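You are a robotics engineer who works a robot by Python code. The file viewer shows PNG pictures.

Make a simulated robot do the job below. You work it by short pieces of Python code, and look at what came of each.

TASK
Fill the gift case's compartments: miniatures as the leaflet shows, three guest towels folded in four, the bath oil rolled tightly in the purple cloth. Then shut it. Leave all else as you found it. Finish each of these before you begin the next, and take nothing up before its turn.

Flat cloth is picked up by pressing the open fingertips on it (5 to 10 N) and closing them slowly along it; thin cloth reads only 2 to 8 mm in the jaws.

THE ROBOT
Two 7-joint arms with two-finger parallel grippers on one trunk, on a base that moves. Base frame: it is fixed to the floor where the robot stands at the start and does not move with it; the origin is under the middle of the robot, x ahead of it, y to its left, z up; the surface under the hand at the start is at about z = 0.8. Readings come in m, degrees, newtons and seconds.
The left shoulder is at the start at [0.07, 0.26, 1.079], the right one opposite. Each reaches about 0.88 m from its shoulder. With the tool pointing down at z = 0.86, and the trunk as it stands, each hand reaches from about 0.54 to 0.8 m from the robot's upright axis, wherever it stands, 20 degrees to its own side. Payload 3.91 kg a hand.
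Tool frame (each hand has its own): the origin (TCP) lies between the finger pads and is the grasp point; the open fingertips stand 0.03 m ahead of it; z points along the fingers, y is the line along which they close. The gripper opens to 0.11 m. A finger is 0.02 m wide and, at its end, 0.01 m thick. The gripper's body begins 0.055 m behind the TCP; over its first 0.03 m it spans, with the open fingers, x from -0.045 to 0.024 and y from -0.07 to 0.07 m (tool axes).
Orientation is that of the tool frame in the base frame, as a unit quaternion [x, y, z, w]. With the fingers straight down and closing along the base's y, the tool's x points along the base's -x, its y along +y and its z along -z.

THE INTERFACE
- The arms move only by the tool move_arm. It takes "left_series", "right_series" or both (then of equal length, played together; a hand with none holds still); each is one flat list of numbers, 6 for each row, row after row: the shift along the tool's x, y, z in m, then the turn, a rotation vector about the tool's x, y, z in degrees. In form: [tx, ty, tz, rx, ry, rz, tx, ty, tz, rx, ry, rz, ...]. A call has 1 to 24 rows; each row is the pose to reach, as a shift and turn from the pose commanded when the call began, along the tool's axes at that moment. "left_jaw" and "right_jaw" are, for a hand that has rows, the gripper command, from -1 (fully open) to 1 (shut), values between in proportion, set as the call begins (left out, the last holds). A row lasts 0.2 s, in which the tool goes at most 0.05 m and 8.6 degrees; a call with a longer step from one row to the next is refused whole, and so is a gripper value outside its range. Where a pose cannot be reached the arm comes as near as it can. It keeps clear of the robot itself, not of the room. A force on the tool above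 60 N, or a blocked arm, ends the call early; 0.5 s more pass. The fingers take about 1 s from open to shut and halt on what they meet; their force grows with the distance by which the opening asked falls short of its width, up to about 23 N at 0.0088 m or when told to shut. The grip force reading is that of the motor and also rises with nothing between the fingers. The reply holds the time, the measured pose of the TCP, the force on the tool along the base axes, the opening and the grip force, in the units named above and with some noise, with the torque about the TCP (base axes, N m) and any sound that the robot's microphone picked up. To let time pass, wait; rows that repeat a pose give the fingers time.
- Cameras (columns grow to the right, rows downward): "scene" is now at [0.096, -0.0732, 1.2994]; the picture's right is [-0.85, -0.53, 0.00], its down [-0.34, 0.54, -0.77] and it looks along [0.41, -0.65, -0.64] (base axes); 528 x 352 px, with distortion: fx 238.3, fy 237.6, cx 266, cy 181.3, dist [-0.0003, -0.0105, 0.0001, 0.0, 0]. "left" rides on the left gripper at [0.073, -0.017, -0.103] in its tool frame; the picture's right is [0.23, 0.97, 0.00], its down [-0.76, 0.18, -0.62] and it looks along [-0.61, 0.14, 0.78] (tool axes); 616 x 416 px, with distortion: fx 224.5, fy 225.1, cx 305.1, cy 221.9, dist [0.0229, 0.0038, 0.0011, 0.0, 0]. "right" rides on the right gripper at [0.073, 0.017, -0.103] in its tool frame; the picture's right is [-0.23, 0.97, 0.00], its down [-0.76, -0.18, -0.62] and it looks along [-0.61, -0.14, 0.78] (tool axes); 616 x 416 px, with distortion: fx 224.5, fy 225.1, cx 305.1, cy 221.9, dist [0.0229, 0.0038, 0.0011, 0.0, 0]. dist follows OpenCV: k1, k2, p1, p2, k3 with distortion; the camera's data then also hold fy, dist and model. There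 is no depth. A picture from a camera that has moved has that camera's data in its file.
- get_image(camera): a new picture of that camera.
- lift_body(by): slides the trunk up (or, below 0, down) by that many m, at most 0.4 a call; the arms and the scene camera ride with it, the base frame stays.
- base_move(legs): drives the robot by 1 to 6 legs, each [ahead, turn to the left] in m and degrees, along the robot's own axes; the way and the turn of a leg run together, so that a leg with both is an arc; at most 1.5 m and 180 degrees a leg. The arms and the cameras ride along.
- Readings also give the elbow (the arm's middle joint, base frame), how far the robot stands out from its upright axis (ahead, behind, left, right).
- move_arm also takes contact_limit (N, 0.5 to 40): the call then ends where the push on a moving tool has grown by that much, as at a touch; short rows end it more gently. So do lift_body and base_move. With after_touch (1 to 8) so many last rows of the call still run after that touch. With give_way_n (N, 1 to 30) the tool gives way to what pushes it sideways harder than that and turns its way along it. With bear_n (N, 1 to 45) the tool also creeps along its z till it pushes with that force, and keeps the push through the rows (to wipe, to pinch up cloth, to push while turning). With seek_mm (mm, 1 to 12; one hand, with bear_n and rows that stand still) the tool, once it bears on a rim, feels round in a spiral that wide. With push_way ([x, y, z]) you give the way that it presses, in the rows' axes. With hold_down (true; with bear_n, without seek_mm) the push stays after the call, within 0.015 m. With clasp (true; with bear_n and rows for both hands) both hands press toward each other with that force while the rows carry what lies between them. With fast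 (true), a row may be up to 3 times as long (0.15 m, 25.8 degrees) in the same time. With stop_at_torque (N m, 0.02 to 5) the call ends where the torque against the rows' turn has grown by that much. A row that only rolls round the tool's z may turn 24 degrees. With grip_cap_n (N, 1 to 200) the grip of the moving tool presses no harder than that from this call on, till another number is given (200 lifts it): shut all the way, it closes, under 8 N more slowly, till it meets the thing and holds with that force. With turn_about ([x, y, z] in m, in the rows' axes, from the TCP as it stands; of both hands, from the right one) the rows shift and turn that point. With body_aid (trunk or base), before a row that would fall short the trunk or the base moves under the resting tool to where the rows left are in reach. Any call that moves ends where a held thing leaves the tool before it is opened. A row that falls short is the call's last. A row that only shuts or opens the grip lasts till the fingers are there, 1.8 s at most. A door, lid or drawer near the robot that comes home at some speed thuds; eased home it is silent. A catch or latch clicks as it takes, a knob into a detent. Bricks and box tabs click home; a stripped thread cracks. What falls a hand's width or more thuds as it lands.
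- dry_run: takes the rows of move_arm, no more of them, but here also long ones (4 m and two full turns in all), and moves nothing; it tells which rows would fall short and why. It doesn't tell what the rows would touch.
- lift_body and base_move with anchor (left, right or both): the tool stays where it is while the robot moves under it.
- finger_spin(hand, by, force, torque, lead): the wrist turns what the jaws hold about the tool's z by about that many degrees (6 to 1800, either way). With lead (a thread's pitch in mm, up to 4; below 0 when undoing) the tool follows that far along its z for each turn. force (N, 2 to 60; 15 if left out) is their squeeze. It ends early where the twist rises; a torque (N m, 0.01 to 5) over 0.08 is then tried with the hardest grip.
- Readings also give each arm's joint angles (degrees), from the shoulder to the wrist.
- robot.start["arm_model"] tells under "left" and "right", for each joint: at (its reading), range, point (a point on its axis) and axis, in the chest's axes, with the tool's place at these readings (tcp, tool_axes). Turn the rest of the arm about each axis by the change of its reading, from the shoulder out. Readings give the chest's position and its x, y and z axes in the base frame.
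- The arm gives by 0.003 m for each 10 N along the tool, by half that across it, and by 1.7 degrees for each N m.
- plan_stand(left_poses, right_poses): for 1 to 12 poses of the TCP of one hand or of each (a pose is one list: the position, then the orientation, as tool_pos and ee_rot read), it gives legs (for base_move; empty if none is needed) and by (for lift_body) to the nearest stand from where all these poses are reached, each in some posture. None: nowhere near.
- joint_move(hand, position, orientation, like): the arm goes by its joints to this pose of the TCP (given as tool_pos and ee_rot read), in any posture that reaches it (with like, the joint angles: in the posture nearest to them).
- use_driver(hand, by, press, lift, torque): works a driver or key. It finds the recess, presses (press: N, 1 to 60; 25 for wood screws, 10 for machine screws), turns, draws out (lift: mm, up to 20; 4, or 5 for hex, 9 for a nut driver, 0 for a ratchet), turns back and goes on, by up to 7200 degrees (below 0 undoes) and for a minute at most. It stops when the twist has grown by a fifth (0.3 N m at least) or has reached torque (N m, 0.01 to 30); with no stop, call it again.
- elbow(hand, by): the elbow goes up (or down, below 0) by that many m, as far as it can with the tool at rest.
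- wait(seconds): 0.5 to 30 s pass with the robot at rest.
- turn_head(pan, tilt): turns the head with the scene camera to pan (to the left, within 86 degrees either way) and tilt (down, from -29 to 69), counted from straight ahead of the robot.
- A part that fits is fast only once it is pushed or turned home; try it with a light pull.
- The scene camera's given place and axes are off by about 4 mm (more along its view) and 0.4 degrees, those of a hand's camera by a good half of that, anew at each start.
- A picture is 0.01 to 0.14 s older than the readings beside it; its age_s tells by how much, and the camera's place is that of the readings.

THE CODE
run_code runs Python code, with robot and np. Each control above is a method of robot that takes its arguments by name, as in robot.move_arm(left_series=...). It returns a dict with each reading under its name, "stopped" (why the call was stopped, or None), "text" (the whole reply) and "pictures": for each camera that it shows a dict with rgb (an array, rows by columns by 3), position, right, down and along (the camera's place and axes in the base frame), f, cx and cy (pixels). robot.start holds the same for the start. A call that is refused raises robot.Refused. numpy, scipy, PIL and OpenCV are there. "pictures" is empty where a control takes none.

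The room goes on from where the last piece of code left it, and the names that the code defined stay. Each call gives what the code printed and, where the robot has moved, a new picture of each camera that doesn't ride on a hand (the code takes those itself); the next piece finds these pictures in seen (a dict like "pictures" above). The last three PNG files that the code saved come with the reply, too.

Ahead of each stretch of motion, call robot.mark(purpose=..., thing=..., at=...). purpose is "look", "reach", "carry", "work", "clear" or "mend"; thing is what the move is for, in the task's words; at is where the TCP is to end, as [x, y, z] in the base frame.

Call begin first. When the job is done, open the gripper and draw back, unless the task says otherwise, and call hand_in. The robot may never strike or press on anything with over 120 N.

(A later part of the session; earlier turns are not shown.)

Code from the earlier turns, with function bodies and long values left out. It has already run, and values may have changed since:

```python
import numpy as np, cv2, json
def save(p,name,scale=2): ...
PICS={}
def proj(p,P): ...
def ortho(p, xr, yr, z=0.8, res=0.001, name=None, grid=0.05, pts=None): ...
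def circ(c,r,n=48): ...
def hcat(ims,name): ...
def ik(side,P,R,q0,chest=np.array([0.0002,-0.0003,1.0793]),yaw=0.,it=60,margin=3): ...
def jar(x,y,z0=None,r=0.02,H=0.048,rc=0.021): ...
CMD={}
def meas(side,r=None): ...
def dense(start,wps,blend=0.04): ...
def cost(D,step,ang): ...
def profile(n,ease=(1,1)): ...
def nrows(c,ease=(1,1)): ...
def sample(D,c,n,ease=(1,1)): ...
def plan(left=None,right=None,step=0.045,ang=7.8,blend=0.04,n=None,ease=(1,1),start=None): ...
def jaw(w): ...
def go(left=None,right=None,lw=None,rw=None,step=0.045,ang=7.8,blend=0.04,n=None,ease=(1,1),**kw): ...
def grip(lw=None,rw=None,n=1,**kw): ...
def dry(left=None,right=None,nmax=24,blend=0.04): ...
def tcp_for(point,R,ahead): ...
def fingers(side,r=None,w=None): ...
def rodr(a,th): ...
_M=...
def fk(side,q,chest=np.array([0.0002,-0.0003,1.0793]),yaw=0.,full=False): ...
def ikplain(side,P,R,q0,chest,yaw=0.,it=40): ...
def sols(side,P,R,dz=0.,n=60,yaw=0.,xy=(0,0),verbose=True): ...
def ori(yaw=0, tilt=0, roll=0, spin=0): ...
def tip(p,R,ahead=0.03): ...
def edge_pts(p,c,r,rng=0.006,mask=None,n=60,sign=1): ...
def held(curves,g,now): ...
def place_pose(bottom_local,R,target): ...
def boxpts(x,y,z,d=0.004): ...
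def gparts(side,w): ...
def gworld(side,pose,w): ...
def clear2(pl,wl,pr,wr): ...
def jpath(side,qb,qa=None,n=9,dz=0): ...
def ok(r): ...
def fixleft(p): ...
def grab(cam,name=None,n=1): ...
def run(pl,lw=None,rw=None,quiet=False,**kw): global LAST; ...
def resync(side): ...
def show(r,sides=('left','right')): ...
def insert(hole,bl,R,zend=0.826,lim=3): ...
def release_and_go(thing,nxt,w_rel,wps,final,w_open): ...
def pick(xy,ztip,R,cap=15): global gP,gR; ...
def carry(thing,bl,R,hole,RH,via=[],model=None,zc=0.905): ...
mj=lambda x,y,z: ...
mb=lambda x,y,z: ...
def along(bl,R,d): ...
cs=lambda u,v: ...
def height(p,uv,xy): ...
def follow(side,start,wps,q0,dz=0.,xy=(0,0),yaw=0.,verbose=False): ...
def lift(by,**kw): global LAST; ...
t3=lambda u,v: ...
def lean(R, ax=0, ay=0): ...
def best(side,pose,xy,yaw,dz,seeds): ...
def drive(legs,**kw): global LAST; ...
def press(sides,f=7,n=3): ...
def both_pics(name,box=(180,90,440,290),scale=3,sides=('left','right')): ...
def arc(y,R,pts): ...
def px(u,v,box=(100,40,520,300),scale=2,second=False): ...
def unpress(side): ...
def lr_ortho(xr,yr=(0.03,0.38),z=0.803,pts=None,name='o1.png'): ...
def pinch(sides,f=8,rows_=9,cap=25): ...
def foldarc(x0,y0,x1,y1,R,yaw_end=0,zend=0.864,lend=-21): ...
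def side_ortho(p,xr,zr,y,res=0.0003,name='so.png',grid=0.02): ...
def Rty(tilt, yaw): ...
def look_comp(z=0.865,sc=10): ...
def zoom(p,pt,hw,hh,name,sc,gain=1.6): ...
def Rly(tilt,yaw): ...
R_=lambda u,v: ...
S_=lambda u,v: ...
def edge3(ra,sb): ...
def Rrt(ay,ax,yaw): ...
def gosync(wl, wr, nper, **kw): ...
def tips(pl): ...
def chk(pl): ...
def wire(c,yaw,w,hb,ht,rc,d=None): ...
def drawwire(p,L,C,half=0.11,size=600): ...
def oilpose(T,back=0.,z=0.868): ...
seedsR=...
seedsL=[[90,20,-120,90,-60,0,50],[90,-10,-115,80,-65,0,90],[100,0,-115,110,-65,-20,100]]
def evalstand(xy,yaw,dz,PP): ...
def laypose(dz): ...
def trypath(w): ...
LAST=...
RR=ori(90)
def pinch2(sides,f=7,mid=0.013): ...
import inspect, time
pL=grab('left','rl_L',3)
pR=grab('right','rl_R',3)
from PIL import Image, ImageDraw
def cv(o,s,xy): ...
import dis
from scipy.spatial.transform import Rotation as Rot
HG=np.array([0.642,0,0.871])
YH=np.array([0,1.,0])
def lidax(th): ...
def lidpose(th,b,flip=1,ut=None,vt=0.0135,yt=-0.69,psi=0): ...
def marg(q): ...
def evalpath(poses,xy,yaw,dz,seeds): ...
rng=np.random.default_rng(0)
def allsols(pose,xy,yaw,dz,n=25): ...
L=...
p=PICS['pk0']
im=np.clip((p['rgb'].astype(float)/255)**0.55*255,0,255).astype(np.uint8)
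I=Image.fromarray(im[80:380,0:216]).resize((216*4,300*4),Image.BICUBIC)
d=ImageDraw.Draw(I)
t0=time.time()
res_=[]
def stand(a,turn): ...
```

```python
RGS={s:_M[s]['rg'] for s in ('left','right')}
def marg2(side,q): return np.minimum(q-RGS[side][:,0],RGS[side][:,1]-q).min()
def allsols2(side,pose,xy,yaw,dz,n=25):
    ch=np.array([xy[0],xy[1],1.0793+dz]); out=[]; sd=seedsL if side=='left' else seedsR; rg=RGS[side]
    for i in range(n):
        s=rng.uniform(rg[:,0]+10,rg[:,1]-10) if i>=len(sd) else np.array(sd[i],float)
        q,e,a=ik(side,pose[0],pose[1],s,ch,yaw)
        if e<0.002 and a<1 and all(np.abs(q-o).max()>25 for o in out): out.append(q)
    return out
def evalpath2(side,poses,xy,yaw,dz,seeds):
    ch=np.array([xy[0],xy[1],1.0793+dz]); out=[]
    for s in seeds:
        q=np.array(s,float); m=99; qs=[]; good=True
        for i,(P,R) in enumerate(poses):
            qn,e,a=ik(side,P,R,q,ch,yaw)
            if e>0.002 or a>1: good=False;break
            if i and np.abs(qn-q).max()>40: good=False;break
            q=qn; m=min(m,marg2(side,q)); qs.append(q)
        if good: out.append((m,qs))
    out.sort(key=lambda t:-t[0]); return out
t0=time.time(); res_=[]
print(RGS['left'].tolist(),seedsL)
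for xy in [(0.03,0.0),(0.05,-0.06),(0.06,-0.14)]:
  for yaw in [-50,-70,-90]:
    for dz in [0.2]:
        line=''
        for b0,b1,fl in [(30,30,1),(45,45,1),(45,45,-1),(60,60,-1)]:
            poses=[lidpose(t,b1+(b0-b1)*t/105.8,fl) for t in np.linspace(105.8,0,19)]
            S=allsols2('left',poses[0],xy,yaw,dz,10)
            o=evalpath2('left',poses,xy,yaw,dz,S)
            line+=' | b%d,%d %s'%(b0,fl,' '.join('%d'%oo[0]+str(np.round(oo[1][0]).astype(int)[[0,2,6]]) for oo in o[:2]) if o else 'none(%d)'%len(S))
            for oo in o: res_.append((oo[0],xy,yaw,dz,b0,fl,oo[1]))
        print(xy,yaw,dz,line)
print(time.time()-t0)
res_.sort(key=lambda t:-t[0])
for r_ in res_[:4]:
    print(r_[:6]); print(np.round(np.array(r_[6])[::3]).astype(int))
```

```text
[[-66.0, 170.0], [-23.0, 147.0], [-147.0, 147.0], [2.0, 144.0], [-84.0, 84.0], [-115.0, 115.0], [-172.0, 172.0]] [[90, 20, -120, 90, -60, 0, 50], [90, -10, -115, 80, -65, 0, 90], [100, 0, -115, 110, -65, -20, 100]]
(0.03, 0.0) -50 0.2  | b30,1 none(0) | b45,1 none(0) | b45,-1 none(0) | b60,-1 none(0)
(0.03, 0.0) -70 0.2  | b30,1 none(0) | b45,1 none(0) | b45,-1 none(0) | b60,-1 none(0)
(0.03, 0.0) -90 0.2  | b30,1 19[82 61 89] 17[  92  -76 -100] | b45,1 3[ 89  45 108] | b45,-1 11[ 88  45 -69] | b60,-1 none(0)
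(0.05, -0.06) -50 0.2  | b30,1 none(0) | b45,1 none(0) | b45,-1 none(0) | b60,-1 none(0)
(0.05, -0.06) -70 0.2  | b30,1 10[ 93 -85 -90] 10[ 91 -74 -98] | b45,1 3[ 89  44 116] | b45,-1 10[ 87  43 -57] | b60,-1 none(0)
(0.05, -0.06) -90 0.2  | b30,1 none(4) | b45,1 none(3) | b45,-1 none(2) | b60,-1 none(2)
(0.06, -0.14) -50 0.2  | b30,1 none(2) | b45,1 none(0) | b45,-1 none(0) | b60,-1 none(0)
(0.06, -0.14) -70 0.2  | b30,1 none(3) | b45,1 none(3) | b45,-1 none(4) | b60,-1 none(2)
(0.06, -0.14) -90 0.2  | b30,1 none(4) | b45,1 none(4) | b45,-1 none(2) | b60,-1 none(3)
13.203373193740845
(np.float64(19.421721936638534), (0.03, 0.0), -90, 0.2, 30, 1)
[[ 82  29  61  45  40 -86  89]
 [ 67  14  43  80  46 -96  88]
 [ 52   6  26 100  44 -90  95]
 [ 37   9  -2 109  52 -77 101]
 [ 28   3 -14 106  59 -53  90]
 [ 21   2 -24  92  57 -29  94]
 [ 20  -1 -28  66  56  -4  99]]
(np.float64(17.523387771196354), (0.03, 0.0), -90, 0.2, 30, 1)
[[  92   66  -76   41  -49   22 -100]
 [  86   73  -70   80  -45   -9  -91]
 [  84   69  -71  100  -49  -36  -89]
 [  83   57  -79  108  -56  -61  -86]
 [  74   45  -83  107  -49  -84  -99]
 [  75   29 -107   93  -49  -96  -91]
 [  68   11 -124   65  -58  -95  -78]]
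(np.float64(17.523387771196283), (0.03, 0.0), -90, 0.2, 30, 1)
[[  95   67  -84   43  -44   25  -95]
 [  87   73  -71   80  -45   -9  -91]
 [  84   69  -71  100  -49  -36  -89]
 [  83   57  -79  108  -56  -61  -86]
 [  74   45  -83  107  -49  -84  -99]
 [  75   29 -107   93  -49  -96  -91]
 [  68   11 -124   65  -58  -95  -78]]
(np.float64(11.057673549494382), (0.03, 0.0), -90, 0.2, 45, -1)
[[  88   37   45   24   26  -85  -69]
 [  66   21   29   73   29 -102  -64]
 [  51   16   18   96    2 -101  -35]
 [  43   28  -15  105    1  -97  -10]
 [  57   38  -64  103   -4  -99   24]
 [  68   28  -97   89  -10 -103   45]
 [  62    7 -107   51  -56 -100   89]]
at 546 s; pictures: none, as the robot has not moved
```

```python
def Rz(a): return Rot.from_euler('z',a,degrees=True).as_matrix()
def nowstand():
    c=np.array(LAST['chest position']); ax=np.array(LAST['chest axes']); return c,np.degrees(np.arctan2(ax[0][1],ax[0][0]))
def mapposes(poses,xy,yaw,dz):
    c,y0=nowstand(); M=Rz(y0-yaw); cs_=np.array([xy[0],xy[1],1.0793+dz])
    return [(c+M@(P-cs_),M@R) for P,R in poses]
def dryposes(side,poses):
    P0,R0=CMD[side]; rows=[]
    for P,R in poses:
        rows+=list(R0.T@(P-P0))+list(np.degrees(Rot.from_matrix(R0.T@R).as_rotvec()))
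    try: r=robot.dry_run(**{side+'_series':[float(v) for v in rows]}); return r['text']
    except robot.Refused as e: return 'REFUSED '+str(e)
def lidseq(b0,b1,fl=1,n=12):
    P,R=lidpose(105.8,b0,fl)
    pre=(P-0.08*R[:,2],R)
    return [pre]+[lidpose(t,b1+(b0-b1)*t/105.8,fl) for t in np.linspace(105.8,0,n)]
pp=tip(np.array([0.575,-0.66,0.818]),lean(RR,4)); pu=tip(np.array([0.565,-0.64,0.93]),lean(RR,8))
t0=time.time()
for (a,turn,dz) in [(0.10,22,0.2),(0.10,35,0.2),(0.17,25,0.2),(0.17,25,0.3)]:
    xy,yaw=stand(a,turn)
    print(a,turn,dz,np.round(xy,3),yaw)
    print('  ',dryposes('right',mapposes([pu,pp,pu]+lidseq(30,30),xy,yaw,dz)))
print(time.time()-t0)
```

```text
0.1 22 0.2 [0.029 0.018] 25.4
   right hand would fall short: row 5, 12, 14, 15, 16 (row 5: joint 1, 2 at its end (1 is at the shoulder); short by 0.06 m and 0.0 degrees; another posture of the arm reaches the last pose; with body_aid the robot looks for a place from which the rows are in reach)
0.1 35 0.2 [0.025 0.029] 38.4
   right hand would fall short: row 2, 13, 14, 15, 16 (row 2: joint 3 at its end (1 is at the shoulder); short by 0.026 m and 1.0 degrees; another posture of the arm reaches the last pose; with body_aid the robot looks for a place from which the rows are in reach)
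0.17 25 0.2 [0.095 0.04 ] 28.4
   right hand would fall short: row 13, 14, 15, 16 (row 13: joint 2, 3 at its end (1 is at the shoulder); short by 0.034 m and 6.0 degrees; another posture of the arm reaches the last pose; with body_aid the robot looks for a place from which the rows are in reach)
0.17 25 0.3 [0.095 0.04 ] 28.4
   right hand would fall short: row 12, 13, 14, 15, 16 (row 12: joint 1, 5 at its end (1 is at the shoulder); short by 0.038 m and 7.0 degrees; another posture of the arm reaches the last pose; with body_aid the robot looks for a place from which the rows are in reach)
1.3804845809936523
at 546 s; pictures: scene
```

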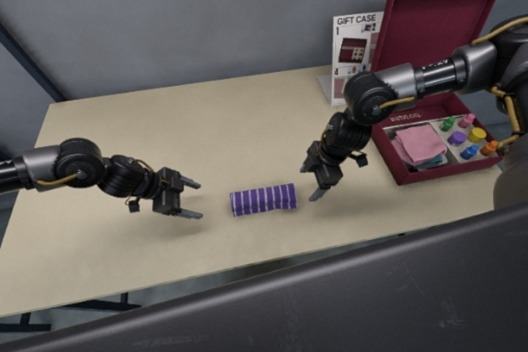

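```python
import re
def short(t):
    if 'every row' in t: return 'OK'
    m=re.search(r'fall short: row ([\d, ]+)',t); return m.group(1).replace(' ','') if m else t[:60]
t0=time.time()
for (a,turn) in [(0.14,15),(0.12,25),(0.2,10),(0.2,20)]:
  for dz in [0.2,0.33]:
    xy,yaw=stand(a,turn); line=''
    for b0,b1 in [(30,60),(35,90),(45,75),(45,110),(55,90)]:
        line+=' | %d-%d: %s'%(b0,b1,short(dryposes('right',mapposes([pu]+lidseq(b0,b1),xy,yaw,dz))))
    print(a,turn,dz,line)
print(time.time()-t0)
```

```text
0.14 15 0.2  | 30-60: 12,13,14 | 35-90: 3,13,14 | 45-75: 2,3,13,14 | 45-110: 2,3 | 55-90: 2,3,13,14
0.14 15 0.33  | 30-60: 2,5,6,7,8,9,10,11,12,13,14 | 35-90: 2,3,10,11,12,13,14 | 45-75: 2,3,5,6,7,8,9,10,11,12,13,14 | 45-110: 2,3,5,6,7,8,9,10,11,12,13,14 | 55-90: 2,3,4,5,6,7,8,9,10,11,12,13,14
0.12 25 0.2  | 30-60: 12,13,14 | 35-90: 9,10,11,12,13,14 | 45-75: 12,13,14 | 45-110: 12,13,14 | 55-90: 12,13,14
0.12 25 0.33  | 30-60: 5,6,7,8,9,10,11,12,13,14 | 35-90: 3,5,6,7,8,9,10,11,12,13,14 | 45-75: 2,3,5,6,7,8,9,10,11,12,13,14 | 45-110: 2,3,5,6,7,8,9,10,11,12,13,14 | 55-90: 2,3,4,5,6,7,8,9,10,11,12,13,14
0.2 10 0.2  | 30-60: 12,13,14 | 35-90: 10,11,12,13,14 | 45-75: 10,11,12,13,14 | 45-110: 11,12,13,14 | 55-90: 2,10,11,12,13,14
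0.2 10 0.33  | 30-60: 2,3,4,5,6,7,8,9,10,11,12,13,14 | 35-90: 2,3,4,5,6,7,8,9,10,11,12,13,14 | 45-75: 2,3,5,6,7,8,9,10,11,12,13,14 | 45-110: 2,3,5,6,7,8,9,10,11,12,13,14 | 55-90: 2,3,5,6,7,8,9,10,11,12,13,14
0.2 20 0.2  | 30-60: 9,10,11,12,13,14 | 35-90: 9,10,11,12,13,14 | 45-75: 9,10,11,12,13,14 | 45-110: 9,10,11,12,13,14 | 55-90: 9,10,11,12,13,14
0.2 20 0.33  | 30-60: 2,10,11,12,13,14 | 35-90: 2,11,12,13,14 | 45-75: 2,11,12,13,14 | 45-110: 2,11,12,13,14 | 55-90: 2,11,12,13,14
10.982508420944214
at 546 s; pictures: scene
```

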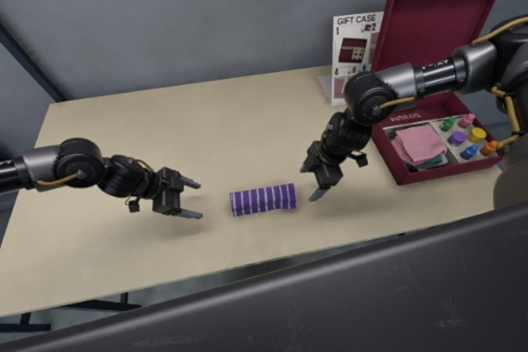

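```python
t0=time.time()
for xy in [(0.03,0.0),(0.05,-0.06),(0.08,0.0)]:
  for yaw in [-70,-85]:
    for dz in [0.2,0.33]:
        line=''
        for b0,b1,fl in [(30,30,1),(35,50,1),(45,45,-1),(45,70,-1)]:
            line+=' | %d-%d,%d: %s'%(b0,b1,fl,short(dryposes('left',mapposes(lidseq(b0,b1,fl),xy,yaw,dz))))
        print(xy,yaw,dz,line)
print(time.time()-t0)
```

```text
(0.03, 0.0) -70 0.2  | 30-30,1: 2,11,13 | 35-50,1: 2,3,13 | 45-45,-1: 1,2,3,13 | 45-70,-1: 1,2,3,12,13
(0.03, 0.0) -70 0.33  | 30-30,1: 2,11,12,13 | 35-50,1: 2,3,12,13 | 45-45,-1: 1,2,3,12,13 | 45-70,-1: 1,2,3,10,11,12,13
(0.03, 0.0) -85 0.2  | 30-30,1: 13 | 35-50,1: 11,12,13 | 45-45,-1: 11,12,13 | 45-70,-1: 11,12,13
(0.03, 0.0) -85 0.33  | 30-30,1: 13 | 35-50,1: 13 | 45-45,-1: 2,13 | 45-70,-1: 2,12,13
(0.05, -0.06) -70 0.2  | 30-30,1: OK | 35-50,1: 11,12,13 | 45-45,-1: 11,12,13 | 45-70,-1: 10,11,12,13
(0.05, -0.06) -70 0.33  | 30-30,1: 11,13 | 35-50,1: 12,13 | 45-45,-1: 12,13 | 45-70,-1: 11,12,13
(0.05, -0.06) -85 0.2  | 30-30,1: 10,11,12,13 | 35-50,1: 10,11,12,13 | 45-45,-1: 10,11,12,13 | 45-70,-1: 10,11,12,13
(0.05, -0.06) -85 0.33  | 30-30,1: 13 | 35-50,1: 10,11,12,13 | 45-45,-1: 10,11,12,13 | 45-70,-1: 10,11,12,13
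(0.08, 0.0) -70 0.2  | 30-30,1: 13 | 35-50,1: 12,13 | 45-45,-1: 2,12,13 | 45-70,-1: 2,11,12,13
(0.08, 0.0) -70 0.33  | 30-30,1: 11,12,13 | 35-50,1: 11,12,13 | 45-45,-1: 2,11,12,13 | 45-70,-1: 2,10,11,12,13
(0.08, 0.0) -85 0.2  | 30-30,1: 13 | 35-50,1: 11,12,13 | 45-45,-1: 11,12,13 | 45-70,-1: 11,12,13
(0.08, 0.0) -85 0.33  | 30-30,1: 13 | 35-50,1: 13 | 45-45,-1: 13 | 45-70,-1: 12,13
17.956068515777588
at 546 s; pictures: scene
```

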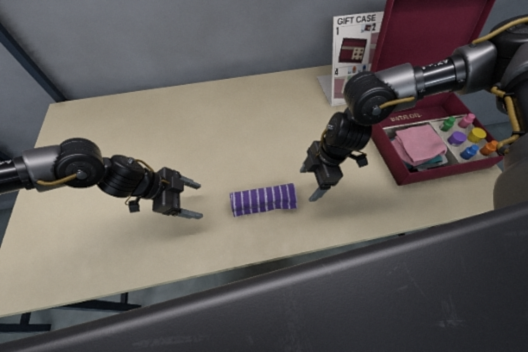

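```python
t0=time.time()
for (a,turn) in [(0.14,15),(0.12,25),(0.2,10),(0.2,20)]:
  for dz in [0.0,0.1]:
    xy,yaw=stand(a,turn); line=''
    for b0,b1 in [(30,30),(30,60),(35,90),(45,75)]:
        line+=' | %d-%d: %s'%(b0,b1,short(dryposes('right',mapposes([pu]+lidseq(b0,b1),xy,yaw,dz))))
    print(a,turn,dz,line)
for xy in [(0.03,0.0),(0.05,-0.06),(0.08,-0.1)]:
  for yaw in [-55,-70,-85]:
    for dz in [0.0,0.1]:
        line=''
        for b0,b1,fl in [(30,30,1),(35,50,1),(45,45,-1)]:
            line+=' | %d-%d,%d: %s'%(b0,b1,fl,short(dryposes('left',mapposes(lidseq(b0,b1,fl),xy,yaw,dz))))
        print(xy,yaw,dz,line)
print(time.time()-t0)
```

```text
0.14 15 0.0  | 30-30: 1,2,3,4,5,6,7,8,9,10,11,12,13,14 | 30-60: 1,2,3,4,5,6,7,8,9,10,11,12,13,14 | 35-90: 1,2,3,4,5,6,7,8,9,10,11,12,13,14 | 45-75: 1,2,3,4,5,6,7,8,9,10,11,12,13,14
0.14 15 0.1  | 30-30: 2,11,12,13,14 | 30-60: 2,11,12,13,14 | 35-90: 2,3,11,12,13,14 | 45-75: 2,11,12,13,14
0.12 25 0.0  | 30-30: 10,11,12,13,14 | 30-60: 10,11,12,13,14 | 35-90: 10,11,12,13,14 | 45-75: 2,3,12,13,14
0.12 25 0.1  | 30-30: 10,11,12,13,14 | 30-60: 10,11,12,13,14 | 35-90: 10,11,12,13,14 | 45-75: 10,11,12,13,14
0.2 10 0.0  | 30-30: 1,2,3,4,5,6,7,8,9,10,11,12,13,14 | 30-60: 1,2,3,4,5,6,7,8,9,10,11,12,13,14 | 35-90: 1,2,3,4,5,6,7,8,9,10,11,12,13,14 | 45-75: 1,2,3,4,5,6,7,8,9,10,11,12,13,14
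0.2 10 0.1  | 30-30: 2,3,11,12,13,14 | 30-60: 2,3,11,12,13,14 | 35-90: 2,3,11,12,13,14 | 45-75: 2,3,11,12,13,14
0.2 20 0.0  | 30-30: 9,10,11,12,13,14 | 30-60: 9,10,11,12,13,14 | 35-90: 9,10,11,12,13,14 | 45-75: 9,10,11,12,13,14
0.2 20 0.1  | 30-30: 10,11,12,13,14 | 30-60: 9,10,11,12,13,14 | 35-90: 9,10,11,12,13,14 | 45-75: 9,10,11,12,13,14
(0.03, 0.0) -55 0.0  | 30-30,1: 1,2,3,4,5,10 | 35-50,1: 1,2,3,4,5,6,9,11,13 | 45-45,-1: 1,2,3,4,5,6,7,8,9,13
(0.03, 0.0) -55 0.1  | 30-30,1: 1,2,3,4,10 | 35-50,1: 1,2,3,4,5,11,12,13 | 45-45,-1: 1,2,3,4,5,12,13
(0.03, 0.0) -70 0.0  | 30-30,1: 1,2,3,11 | 35-50,1: 1,2,3,4,12,13 | 45-45,-1: 1,2,3,4,5,13
(0.03, 0.0) -70 0.1  | 30-30,1: 2,11 | 35-50,1: 1,2,3,13 | 45-45,-1: 1,2,3
(0.03, 0.0) -85 0.0  | 30-30,1: 12,13 | 35-50,1: 1,2,12,13 | 45-45,-1: 1,2,3,4,12,13
(0.03, 0.0) -85 0.1  | 30-30,1: 11,12,13 | 35-50,1: 11,12,13 | 45-45,-1: 1,2,11,12,13
(0.05, -0.06) -55 0.0  | 30-30,1: 1,2,3,10 | 35-50,1: 1,2,3,4,10,11 | 45-45,-1: 1,2,3,4,5,10,11,12,13
(0.05, -0.06) -55 0.1  | 30-30,1: 2,3,10 | 35-50,1: 1,2,3,11,13 | 45-45,-1: 1,2,3,4,13
(0.05, -0.06) -70 0.0  | 30-30,1: OK | 35-50,1: 2,11,12,13 | 45-45,-1: 1,2,3,11,12,13
(0.05, -0.06) -70 0.1  | 30-30,1: OK | 35-50,1: 11,12,13 | 45-45,-1: 2,11,12,13
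(0.05, -0.06) -85 0.0  | 30-30,1: 11,12,13 | 35-50,1: 11,12,13 | 45-45,-1: 1,2,11,12,13
(0.05, -0.06) -85 0.1  | 30-30,1: 10,11,12,13 | 35-50,1: 11,12,13 | 45-45,-1: 11,12,13
(0.08, -0.1) -55 0.0  | 30-30,1: 10,11,12,13 | 35-50,1: 2,10,11,13 | 45-45,-1: 1,2,3,9,10,11,12,13
(0.08, -0.1) -55 0.1  | 30-30,1: 13 | 35-50,1: 10,11,13 | 45-45,-1: 2,10,11,12,13
(0.08, -0.1) -70 0.0  | 30-30,1: 11,12,13 | 35-50,1: 11,12,13 | 45-45,-1: 1,11,12,13
(0.08, -0.1) -70 0.1  | 30-30,1: OK | 35-50,1: 10,11,12,13 | 45-45,-1: 11,12,13
(0.08, -0.1) -85 0.0  | 30-30,1: 11,12,13 | 35-50,1: 11,12,13 | 45-45,-1: 1,11,12,13
(0.08, -0.1) -85 0.1  | 30-30,1: 10,11,12,13 | 35-50,1: 11,12,13 | 45-45,-1: 10,11,12,13
30.57657551765442
at 546 s; pictures: scene
```

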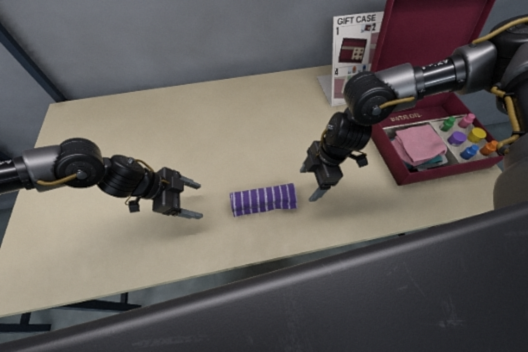

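```python
def lidpose2(th,b,psi,vt=0.0135,yc=-0.675,eng=0.012,clear=0.004):
    # fingers straddle the tab's +y end; psi = slant about the lid's radial direction
    u,v=lidax(th); bb=np.radians(b); ps=np.radians(psi)
    d=-np.cos(ps)*YH+np.sin(ps)*v
    z=np.cos(bb)*d-np.sin(bb)*u; x=np.sin(bb)*d+np.cos(bb)*u; y=np.cross(z,x)
    R=np.c_[x,y,z]
    ut=0.309+clear+0.01*abs(np.cos(bb))
    p=HG+ut*u+vt*v+yc*YH+eng*d
    return (p-0.03*z,R)
def lidseq2(b0,b1,p0,p1,n=12):
    P,R=lidpose2(105.8,b0,p0)
    pre=(P-0.08*R[:,2],R)
    return [pre]+[lidpose2(t,b1+(b0-b1)*t/105.8,p1+(p0-p1)*t/105.8) for t in np.linspace(105.8,0,n)]
t0=time.time()
for (a,turn) in [(0.07,0),(0.1,8),(0.07,15),(0.14,5)]:
  for dz in [0.1,0.2,0.3]:
    xy,yaw=stand(a,turn); line=''
    for b0,b1,p0,p1 in [(25,35,30,-25),(25,45,30,-35),(30,45,40,-35),(25,60,35,-40)]:
        line+=' | %d-%d %d %d: %s'%(b0,b1,p0,p1,short(dryposes('right',mapposes([pu]+lidseq2(b0,b1,p0,p1),xy,yaw,dz))))
    print(a,turn,dz,line)
print(time.time()-t0)
```

```text
0.07 0 0.1  | 25-35 30 -25: 6,7,8,9,10,11,12,13,14 | 25-45 30 -35: 6,7,8,9,10,11,12,13,14 | 30-45 40 -35: 7,8,9,10,11,12,13,14 | 25-60 35 -40: 6,7,8,9,10,11,12,13,14
0.07 0 0.2  | 25-35 30 -25: 6,7,8,9,10,11,12,13,14 | 25-45 30 -35: 6,7,8,9,10,11,12,13,14 | 30-45 40 -35: 7,8,9,10,11,12,13,14 | 25-60 35 -40: 7,8,9,10,11,12
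0.07 0 0.3  | 25-35 30 -25: 7,8,9,10,11,12 | 25-45 30 -35: 7,8,9,10 | 30-45 40 -35: 8,9 | 25-60 35 -40: OK
0.1 8 0.1  | 25-35 30 -25: 2,5,6,7,8,9,10,11,12,13,14 | 25-45 30 -35: 2,5,6,7,8,9,10,11,12,13,14 | 30-45 40 -35: 5,6,7,8,9,10,11,12,13,14 | 25-60 35 -40: 2,5,6,7,8,9,10,11,12,13,14
0.1 8 0.2  | 25-35 30 -25: 5,6,7,8,9,10,11,12,13,14 | 25-45 30 -35: 5,6,7,8,9,10,11,12,13,14 | 30-45 40 -35: 6,7,8,9,10,11,12,13,14 | 25-60 35 -40: 5,6,7,8,9,10,11,12,13,14
0.1 8 0.3  | 25-35 30 -25: 6,7,8,9,10,11,12,13 | 25-45 30 -35: 6,7,8,9,10,11,12,13 | 30-45 40 -35: 7,8,9,10,12,13 | 25-60 35 -40: 6,7,8,9,10,11,13,14
0.07 15 0.1  | 25-35 30 -25: OK | 25-45 30 -35: OK | 30-45 40 -35: OK | 25-60 35 -40: 12,13,14
0.07 15 0.2  | 25-35 30 -25: 5,6,7,8,9,10,11,12,13,14 | 25-45 30 -35: 5,6,7,8,9,10,11,12,13,14 | 30-45 40 -35: 5,6,7,8,9,10,11,12,13,14 | 25-60 35 -40: 5,6,7,8,9,10,11,12,13,14
0.07 15 0.3  | 25-35 30 -25: 6,7,8,9,10,11,12,13,14 | 25-45 30 -35: 6,7,8,9,10,11,12,13,14 | 30-45 40 -35: 12 | 25-60 35 -40: 6,7,8,9,10,11,13,14
0.14 5 0.1  | 25-35 30 -25: 2,5,6,7,8,9,10,11,12,13,14 | 25-45 30 -35: 2,5,6,7,8,9,10,11,12,13,14 | 30-45 40 -35: 2,5,6,7,8,9,10,11,12,13,14 | 25-60 35 -40: 2,5,6,7,8,9,10,11,12,13,14
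0.14 5 0.2  | 25-35 30 -25: 5,6,7,8,9,10,11,12,13,14 | 25-45 30 -35: 5,6,7,8,9,10,11,12,13,14 | 30-45 40 -35: 5,6,7,8,9,10,11,12,13,14 | 25-60 35 -40: 5,6,7,8,9,10,11,12,13,14
0.14 5 0.3  | 25-35 30 -25: 6,7,8,9,10,11,12,13,14 | 25-45 30 -35: 6,7,8,9,10,11,12,13,14 | 30-45 40 -35: 6,7,8,9,10,12,13,14 | 25-60 35 -40: 6,7,8,9,10,11,13,14
11.936644315719604
at 546 s; pictures: scene
```

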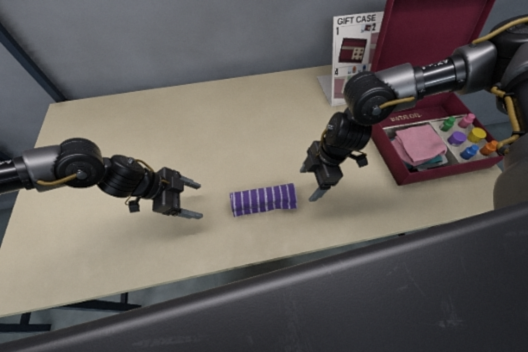

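```python
t0=time.time(); res_=[]
for (a,turn) in [(0.07,0),(0.07,15),(0.04,15),(0.11,0)]:
  for dz in [0.1,0.2]:
    xy,yaw=stand(a,turn); line=''
    for b0,b1,p0,p1 in [(25,35,25,-20),(25,45,30,-30)]:
        poses=lidseq2(b0,b1,p0,p1,19)[1:]
        S=allsols2('right',poses[0],xy,yaw,dz,16)
        o=evalpath2('right',poses,xy,yaw,dz,S)
        line+=' | %s'%(' '.join('%d'%oo[0]+str(np.round(oo[1][0]).astype(int)[[0,1,2,6]]) for oo in o[:3]) if o else 'none(%d)'%len(S))
        for oo in o: res_.append((oo[0],a,turn,dz,b0,b1,p0,p1,oo[1]))
    print(a,turn,dz,line)
print(time.time()-t0)
res_.sort(key=lambda t:-t[0])
for r_ in res_[:4]:
    print(r_[:8]); print(np.round(np.array(r_[8])[::3]).astype(int))
```

```text
0.07 0 0.1  | 5[105  11  90  82] 3[ 99  38 -61 -92] | none(3)
0.07 0 0.2  | none(4) | 9[90  9 68 99] 9[93  7 82 86] 9[ 91  44 -69 -74]
0.07 15 0.1  | none(5) | none(4)
0.07 15 0.2  | none(4) | none(3)
0.04 15 0.1  | none(4) | none(5)
0.04 15 0.2  | none(5) | none(4)
0.11 0 0.1  | none(4) | 3[-58 143  44 -36]
0.11 0 0.2  | none(4) | none(5)
14.860756397247314
(np.float64(9.886235283452336), 0.07, 0, 0.2, 25, 45, 30, -30)
[[  90    9   68   41   51    7   99]
 [  82   -3   63   80   52  -11  101]
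 [  74   -4   59  104   58  -26  108]
 [  75   -5   72  122   56  -41  112]
 [  81    3   95  131   49  -63  115]
 [  68   13  108  127   59  -88  125]
 [  58   24  130  108   64 -105  123]]
(np.float64(9.886235283452294), 0.07, 0, 0.2, 25, 45, 30, -30)
[[  93    7   82   45   42   14   86]
 [  82   -3   63   80   51  -11  100]
 [  74   -4   59  104   58  -26  108]
 [  75   -5   72  122   56  -41  112]
 [  81    3   95  131   49  -63  115]
 [  68   13  108  127   59  -88  125]
 [  58   24  130  108   64 -105  123]]
(np.float64(9.362707865562584), 0.07, 0, 0.2, 25, 45, 30, -30)
[[  91   44  -69   38  -56  -64  -74]
 [  53   52  -14   83  -37  -98  -91]
 [  27   58    0  107   -3 -105  -97]
 [   0   53   25  123   -1 -103  -81]
 [ -12   32   46  131  -11  -89  -69]
 [ -15   12   64  127  -33  -61  -48]
 [ -21    4   63  111  -25  -27  -41]]
(np.float64(5.857304482992504), 0.07, 0, 0.1, 25, 35, 25, -20)
[[ 105   11   90   32   41   34   82]
 [  95   -3   65   75   52    0   93]
 [  86   -4   56  102   59  -18  100]
 [  86   -5   64  123   58  -33  102]
 [  95    0   88  136   48  -56  105]
 [  91   13  109  137   41  -82  119]
 [  73   22  122  126   63 -102  116]]
at 546 s; pictures: none, as the robot has not moved
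```

```python
t0=time.time()
for xy in [(0.0,-0.04),(0.04,-0.06),(0.08,-0.06)]:
  for yaw in [-45,-60,-75]:
    for dz in [0.2]:
        line=''
        for b0,b1,p0,p1 in [(25,25,0,0),(25,25,10,-15),(25,25,20,-25),(25,25,0,-25)]:
            line+=' | %d %d: %s'%(p0,p1,short(dryposes('left',mapposes(lidseq2(b0,b1,p0,p1),xy,yaw,dz))))
        print(xy,yaw,dz,line)
print(time.time()-t0)
```

```text
(0.0, -0.04) -45 0.2  | 0 0: 1,2,3,4,8,12,13 | 10 -15: 1,2,3,4,8,13 | 20 -25: 1,2,3,4,8,13 | 0 -25: 1,2,3,4,5,8,13
(0.0, -0.04) -60 0.2  | 0 0: 2,3,10 | 10 -15: 2 | 20 -25: OK | 0 -25: 2,3
(0.0, -0.04) -75 0.2  | 0 0: 11,12,13 | 10 -15: OK | 20 -25: OK | 0 -25: OK
(0.04, -0.06) -45 0.2  | 0 0: 1,2,3,8,12,13 | 10 -15: 2,3,8,13 | 20 -25: 2,3,8,13 | 0 -25: 1,2,3,8,13
(0.04, -0.06) -60 0.2  | 0 0: 10 | 10 -15: OK | 20 -25: OK | 0 -25: OK
(0.04, -0.06) -75 0.2  | 0 0: 11 | 10 -15: OK | 20 -25: OK | 0 -25: OK
(0.08, -0.06) -45 0.2  | 0 0: 2,3,8,11,12,13 | 10 -15: 2,8,12,13 | 20 -25: 2,8,12,13 | 0 -25: 2,3,8,12,13
(0.08, -0.06) -60 0.2  | 0 0: 10 | 10 -15: 13 | 20 -25: OK | 0 -25: OK
(0.08, -0.06) -75 0.2  | 0 0: 11 | 10 -15: OK | 20 -25: OK | 0 -25: OK
13.211318016052246
at 546 s; pictures: scene
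```

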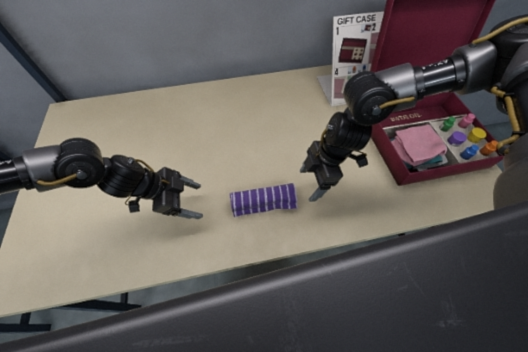

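```python
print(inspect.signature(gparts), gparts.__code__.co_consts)
# pictures that show the oil compartment from the right hand
T=np.array([0.59,-0.66,0.84]); ims=[]
for k,p in PICS.items():
    uv=np.array(proj(p,T)).ravel(); d=np.dot(T-np.array(p['position']),p['along']); H,W=p['rgb'].shape[:2]
    if k[0]!='s' and d>0 and 0<uv[0]<W and 0<uv[1]<250:
        print(k,np.round(p['position'],3),np.round(uv,0),round(d,2))
        im=Image.fromarray(np.clip(p['rgb'].astype(float)*1.3,0,255).astype(np.uint8)); dd=ImageDraw.Draw(im); dd.text((3,3),k,fill=(255,255,0))
        for x in (0.534,0.636,0.642):
            L=[tuple(np.array(proj(p,np.array([x,y,0.872]))).ravel()) for y in np.linspace(-0.521,-0.855,12)]
            for u_,v_ in L: dd.ellipse([u_-1,v_-1,u_+1,v_+1],fill=(0,255,0))
        ims.append(im)
ims=ims[-6:]
n=len(ims); cols=2; rows=(n+cols-1)//cols
M=Image.new('RGB',(616*cols,416*rows))
for i,im in enumerate(ims): M.paste(im,((i%cols)*616,(i//cols)*416))
M.save('a.png')
```

```text
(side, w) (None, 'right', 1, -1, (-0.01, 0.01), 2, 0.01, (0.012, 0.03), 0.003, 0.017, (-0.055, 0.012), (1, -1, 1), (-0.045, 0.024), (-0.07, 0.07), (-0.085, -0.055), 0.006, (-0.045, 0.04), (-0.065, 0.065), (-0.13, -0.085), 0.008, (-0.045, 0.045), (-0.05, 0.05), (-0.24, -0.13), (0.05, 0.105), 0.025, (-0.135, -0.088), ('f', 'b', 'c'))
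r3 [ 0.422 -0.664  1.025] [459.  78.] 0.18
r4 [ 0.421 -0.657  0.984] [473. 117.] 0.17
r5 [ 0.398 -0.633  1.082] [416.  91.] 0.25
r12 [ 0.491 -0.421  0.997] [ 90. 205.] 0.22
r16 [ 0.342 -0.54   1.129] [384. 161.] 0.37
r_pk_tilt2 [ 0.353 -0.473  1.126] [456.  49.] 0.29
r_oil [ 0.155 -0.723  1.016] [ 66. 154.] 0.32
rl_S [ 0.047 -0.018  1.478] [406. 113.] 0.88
at 546 s; pictures: a.png
```

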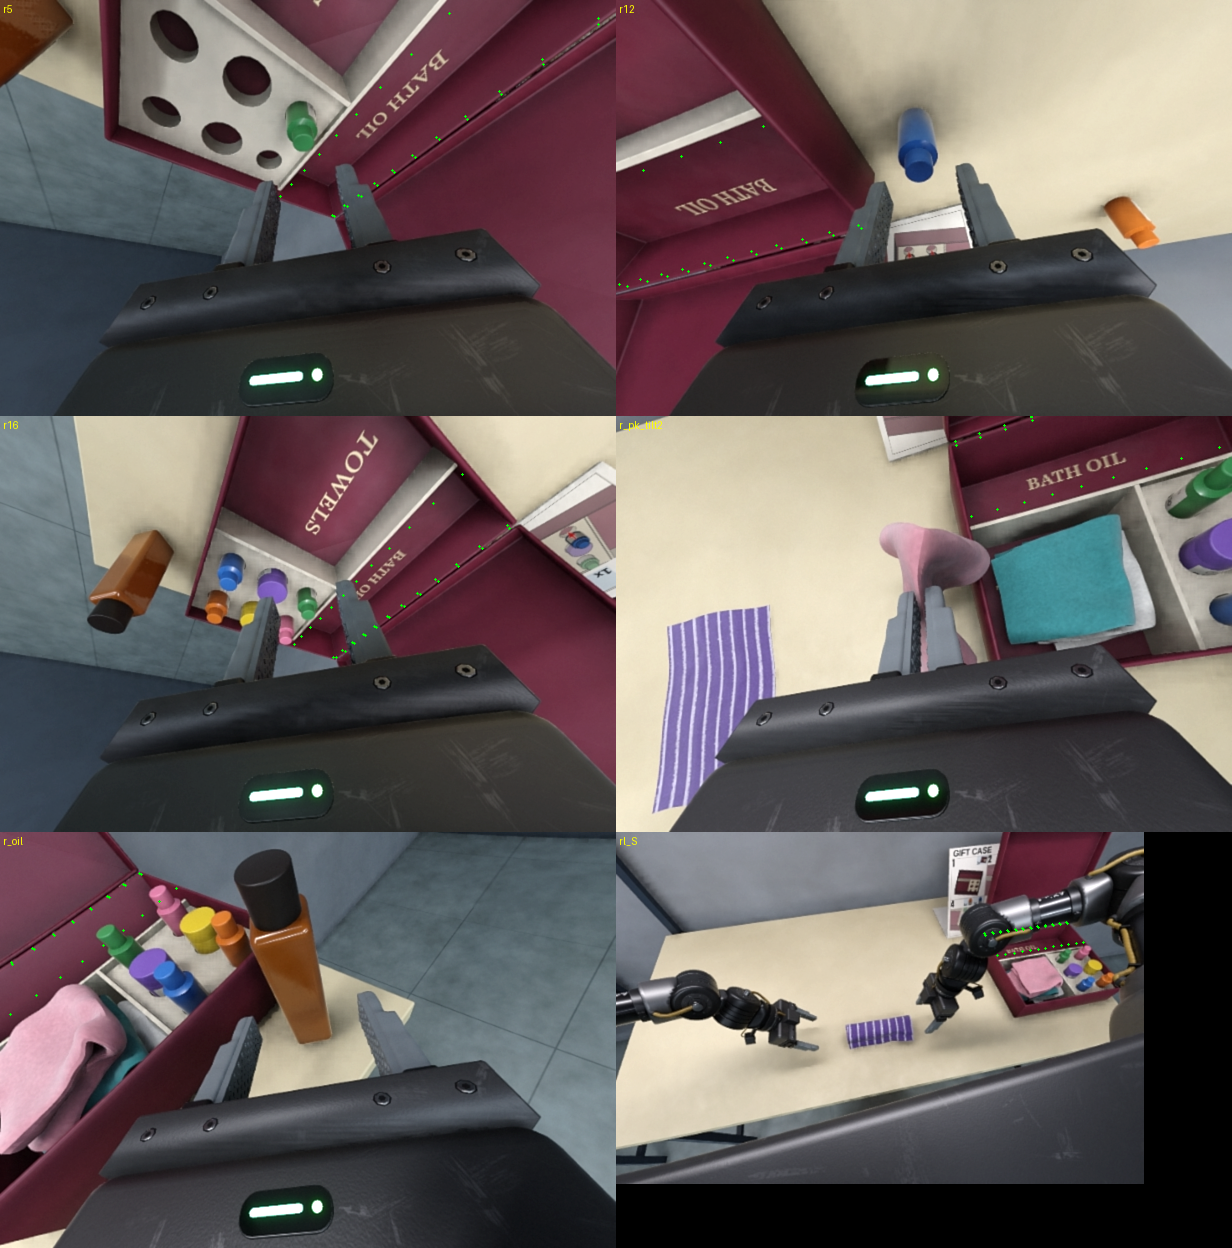

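```python
from scipy.ndimage import map_coordinates
def prof(p,z,ys,xs):
    out=np.zeros((len(xs),3))
    for y in ys:
        uv=np.array([np.array(proj(p,np.array([x,y,z]))).ravel() for x in xs])
        for c in range(3): out[:,c]+=map_coordinates(p['rgb'][:,:,c].astype(float),[uv[:,1],uv[:,0]],order=1)
    return out/len(ys)
xs=np.arange(0.49,0.57,0.0005)
for z in (0.855,0.860,0.865,0.872):
    s=''
    for k,ys in (('r12',np.linspace(-0.54,-0.58,5)),('r5',np.linspace(-0.62,-0.68,5)),('r16',np.linspace(-0.55,-0.65,5)),('r_pk_tilt2',np.linspace(-0.55,-0.65,5)),('r4',np.linspace(-0.64,-0.69,5))):
        g=prof(PICS[k],z,ys,xs)[:,1]; d=np.diff(g); i=np.argmin(d); s+=' %s %.4f'%(k,xs[i]+0.00025)
    print(z,s)
ims=[]
for k in ('r12','r5','r_pk_tilt2'):
    ortho(PICS[k],(0.50,0.68),(-0.75,-0.50),z=0.872,res=0.0005,name='t.png',grid=0.02); ims.append(Image.open('t.png').copy())
W=sum(i.width for i in ims); M=Image.new('RGB',(W,ims[0].height)); x=0
for i in ims: M.paste(i,(x,0)); x+=i.width
M.save('a.png')
```

```text
0.855  r12 0.5338 r5 0.5353 r16 0.5347 r_pk_tilt2 0.5353 r4 0.5367
0.86  r12 0.5327 r5 0.5323 r16 0.5312 r_pk_tilt2 0.5318 r4 0.5323
0.865  r12 0.5312 r5 0.5292 r16 0.5278 r_pk_tilt2 0.5282 r4 0.5278
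0.872  r12 0.5292 r5 0.5252 r16 0.5227 r_pk_tilt2 0.5232 r4 0.5218
at 546 s; pictures: t.png, a.png
```

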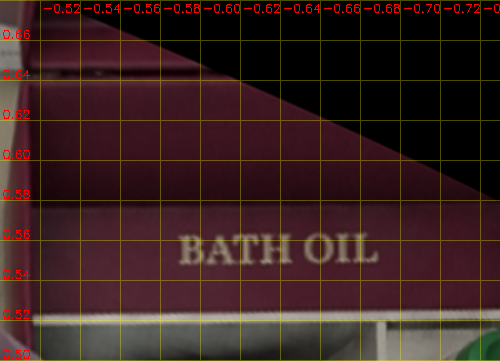

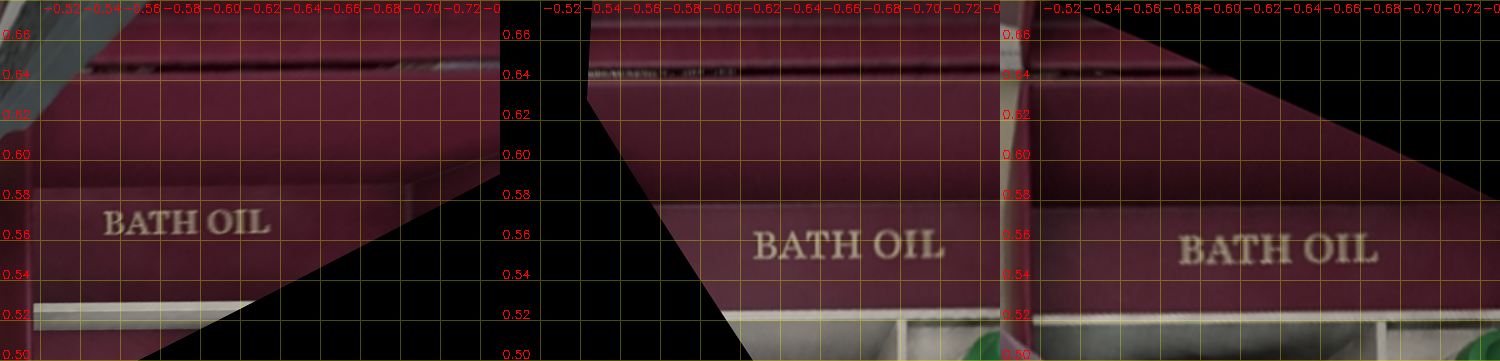

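```python
g0=tip(np.array([0.369,-0.064,0.812]),RR)
w=[tip(np.array([0.368,-0.08,0.872]),lean(RR,0,2)),tip(np.array([0.369,-0.064,0.845]),RR),g0]
print(dry(right=w,blend=0.03))
robot.mark(purpose='reach',thing='bath oil rolled in the purple cloth',at=[float(v) for v in g0[0]])
r=go(right=w,rw=0.104,step=0.035,blend=0.03)
pL=grab('left','g_L',2); pR=grab('right','g_R',2)
side_ortho(pL,(0.30,0.44),(0.79,0.88),0.024,res=0.00018,name='a.png',grid=0.01); save(pR,'b.png',2)
```

```text
Traceback (most recent call last):
  File "code204", line 3, in <module>
    print(dry(right=w,blend=0.03))
          ~~~^^^^^^^^^^^^^^^^^^^^
  File "code8", line 90, in dry
    r=robot.dry_run(**{s+'_series':rows(s,[pl[s][i] for i in idx]) for s in pl})
                                   ~~~~^^^^^^^^^^^^^^^^^^^^^^^^^^^
TypeError: 'int' object is not callable
at 546 s; pictures: none, as the robot has not moved
```

```python
def rows(side,poses):
    P0,R0=CMD[side]; out=[]
    for P,R in poses:
        out+=list(R0.T@(P-P0))+list(np.degrees(Rot.from_matrix(R0.T@R).as_rotvec()))
    return [float(v) for v in out]
import types
def gl(code):
    s=set(i.argval for i in dis.get_instructions(code) if i.opname=='LOAD_GLOBAL')
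    for c in code.co_consts:
        if isinstance(c,types.CodeType): s|=gl(c)
    return s
use={}
for k,v in list(globals().items()):
    if isinstance(v,types.FunctionType) and k in 'go plan run gosync chk grip dry ok press pinch lift drive grab save crop zoom ortho side_ortho dense cost profile nrows sample jaw show meas resync unpress tip lean ori fixleft _grab keep'.split():
        for g_ in gl(v.__code__):
            if g_ in globals() and not callable(globals()[g_]) and not isinstance(globals()[g_],types.ModuleType): use.setdefault(g_,[]).append(k)
print({k:(type(globals()[k]).__name__,v) for k,v in use.items()})
for fn in (run,go,grip,dry,press,chk):
    if 'rows' in gl(fn.__code__):
        ins=list(dis.get_instructions(fn.__code__))
        for i,x_ in enumerate(ins):
            if x_.argval=='rows' and x_.opname=='LOAD_GLOBAL': print(fn.__name__,[(a.opname,a.argval) for a in ins[i:i+14]])
```

```text
{'PICS': ('dict', ['keep']), 'R0': ('ndarray', ['ori']), 'LAST': ('dict', ['meas', 'lift', 'drive', 'unpress']), 'CMD': ('dict', ['plan', 'show', 'run', 'grip', 'resync', 'lift', 'drive', 'press', 'unpress', 'pinch', 'gosync', 'chk']), 'robot': ('Robot', ['run', 'dry', '_grab', 'lift', 'drive', 'chk'])}
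run [('LOAD_GLOBAL', 'rows'), ('LOAD_FAST_LOAD_FAST', ('s', 'pl')), ('LOAD_FAST', 's'), ('BINARY_SUBSCR', None), ('LOAD_FAST_LOAD_FAST', ('a', 'b')), ('BINARY_SLICE', None), ('CALL', 2), ('LOAD_FAST_LOAD_FAST', ('args', 's')), ('LOAD_CONST', '_series'), ('BINARY_OP', 0), ('STORE_SUBSCR', None), ('JUMP_BACKWARD', 346), ('END_FOR', None), ('POP_TOP', None)]
dry [('LOAD_GLOBAL', 'rows'), ('LOAD_FAST_LOAD_FAST', ('s', 'idx')), ('GET_ITER', None), ('LOAD_FAST_AND_CLEAR', 'i'), ('SWAP', 2), ('BUILD_LIST', 0), ('SWAP', 2), ('GET_ITER', None), ('FOR_ITER', 394), ('STORE_FAST_LOAD_FAST', ('i', 'pl')), ('LOAD_FAST', 's'), ('BINARY_SUBSCR', None), ('LOAD_FAST', 'i'), ('BINARY_SUBSCR', None)]
chk [('LOAD_GLOBAL', 'rows'), ('LOAD_FAST_LOAD_FAST', ('s', 'idx')), ('GET_ITER', None), ('LOAD_FAST_AND_CLEAR', 'i'), ('SWAP', 2), ('BUILD_LIST', 0), ('SWAP', 2), ('GET_ITER', None), ('FOR_ITER', 806), ('STORE_FAST_LOAD_FAST', ('i', 'pl')), ('LOAD_FAST', 's'), ('BINARY_SUBSCR', None), ('LOAD_FAST', 'i'), ('BINARY_SUBSCR', None)]
at 546 s; pictures: none, as the robot has not moved
```

```python
assert np.allclose(ori(90),RR)
pl=plan(right=w,step=0.035,blend=0.03)
rr=np.array(rows('right',pl['right'])).reshape(-1,6); print(np.round(rr,3))
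print(dry(right=w,blend=0.03))
robot.mark(purpose='reach',thing='bath oil rolled in the purple cloth',at=[float(v) for v in g0[0]])
r=go(right=w,rw=0.104,step=0.035,blend=0.03)
pL=grab('left','g_L',2); pR=grab('right','g_R',2)
side_ortho(pL,(0.30,0.44),(0.79,0.88),0.024,res=0.00018,name='a.png',grid=0.01); save(pR,'b.png',2)
```

```text
[[-0.016 -0.002  0.006 -0.     1.698 -0.   ]
 [-0.047 -0.007  0.017 -0.     5.094 -0.   ]
 [-0.078 -0.012  0.029  0.     8.49   0.   ]
 [-0.108 -0.016  0.042  0.    11.878  0.   ]
 [-0.126 -0.019  0.069  0.    14.511  0.   ]
 [-0.124 -0.019  0.094  0.    15.     0.   ]
 [-0.12  -0.019  0.107  0.    15.     0.   ]]
rows 6 | every row is in reach
{'stopped': None, 'text': 'every row is in reach', 'every row is in reach': '', 'pictures': {}}
t=548.2 stopped=None
  right [ 0.3693 -0.0632  0.8414] err [ 0.3  0.8 -0.6] 0.1deg F [0.5, -0.1, 0.0] w 0.1036 g 0.0 q [  83    8 -119  100  -62  -12   94]
  > stops so far: 1
at 548 s; pictures: scene, a.png, b.png
```

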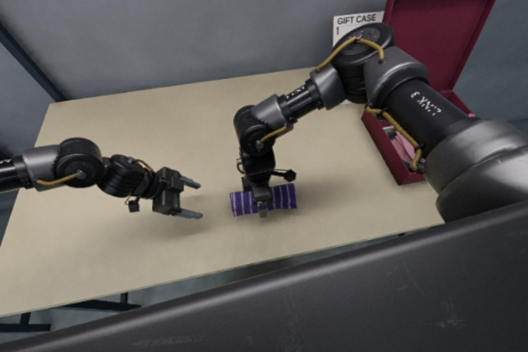

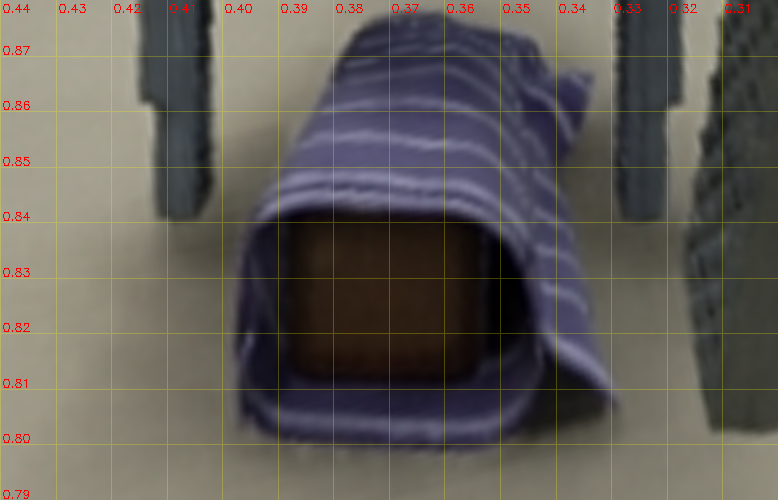

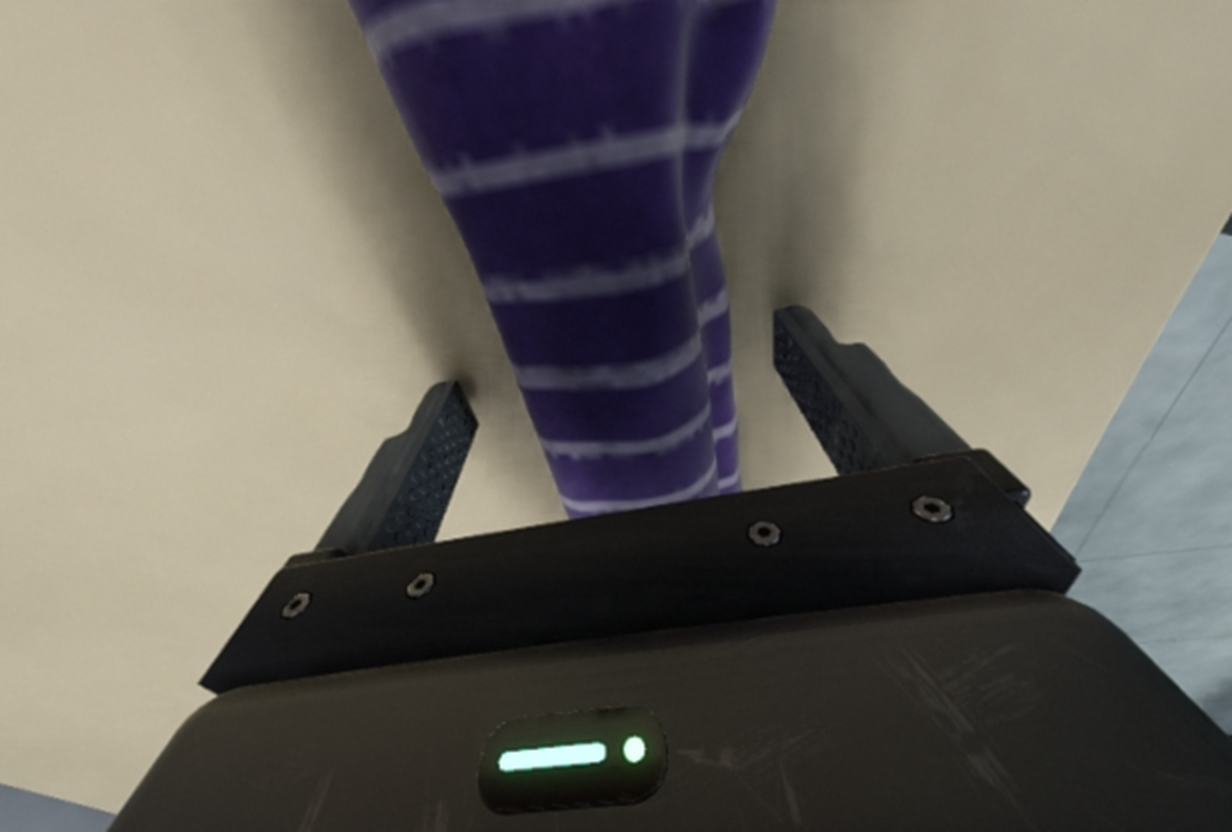

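```python
r=grip(rw=0,n=1)
pL=grab('left','g_L2',2); pR=grab('right','g_R2',2)
side_ortho(pL,(0.30,0.44),(0.79,0.88),0.024,res=0.00018,name='a.png',grid=0.01); save(pR,'b.png',2)
```

```text
t=549.8 stopped=None
  right [ 0.3693 -0.0636  0.8413] err [ 0.3  0.4 -0.7] 0.2deg F [0.3, -0.2, -0.1] w 0.0426 g 23.2 q [  83    8 -119  100  -62  -12   94]
  > stops so far: 1
at 550 s; pictures: scene, a.png, b.png
```

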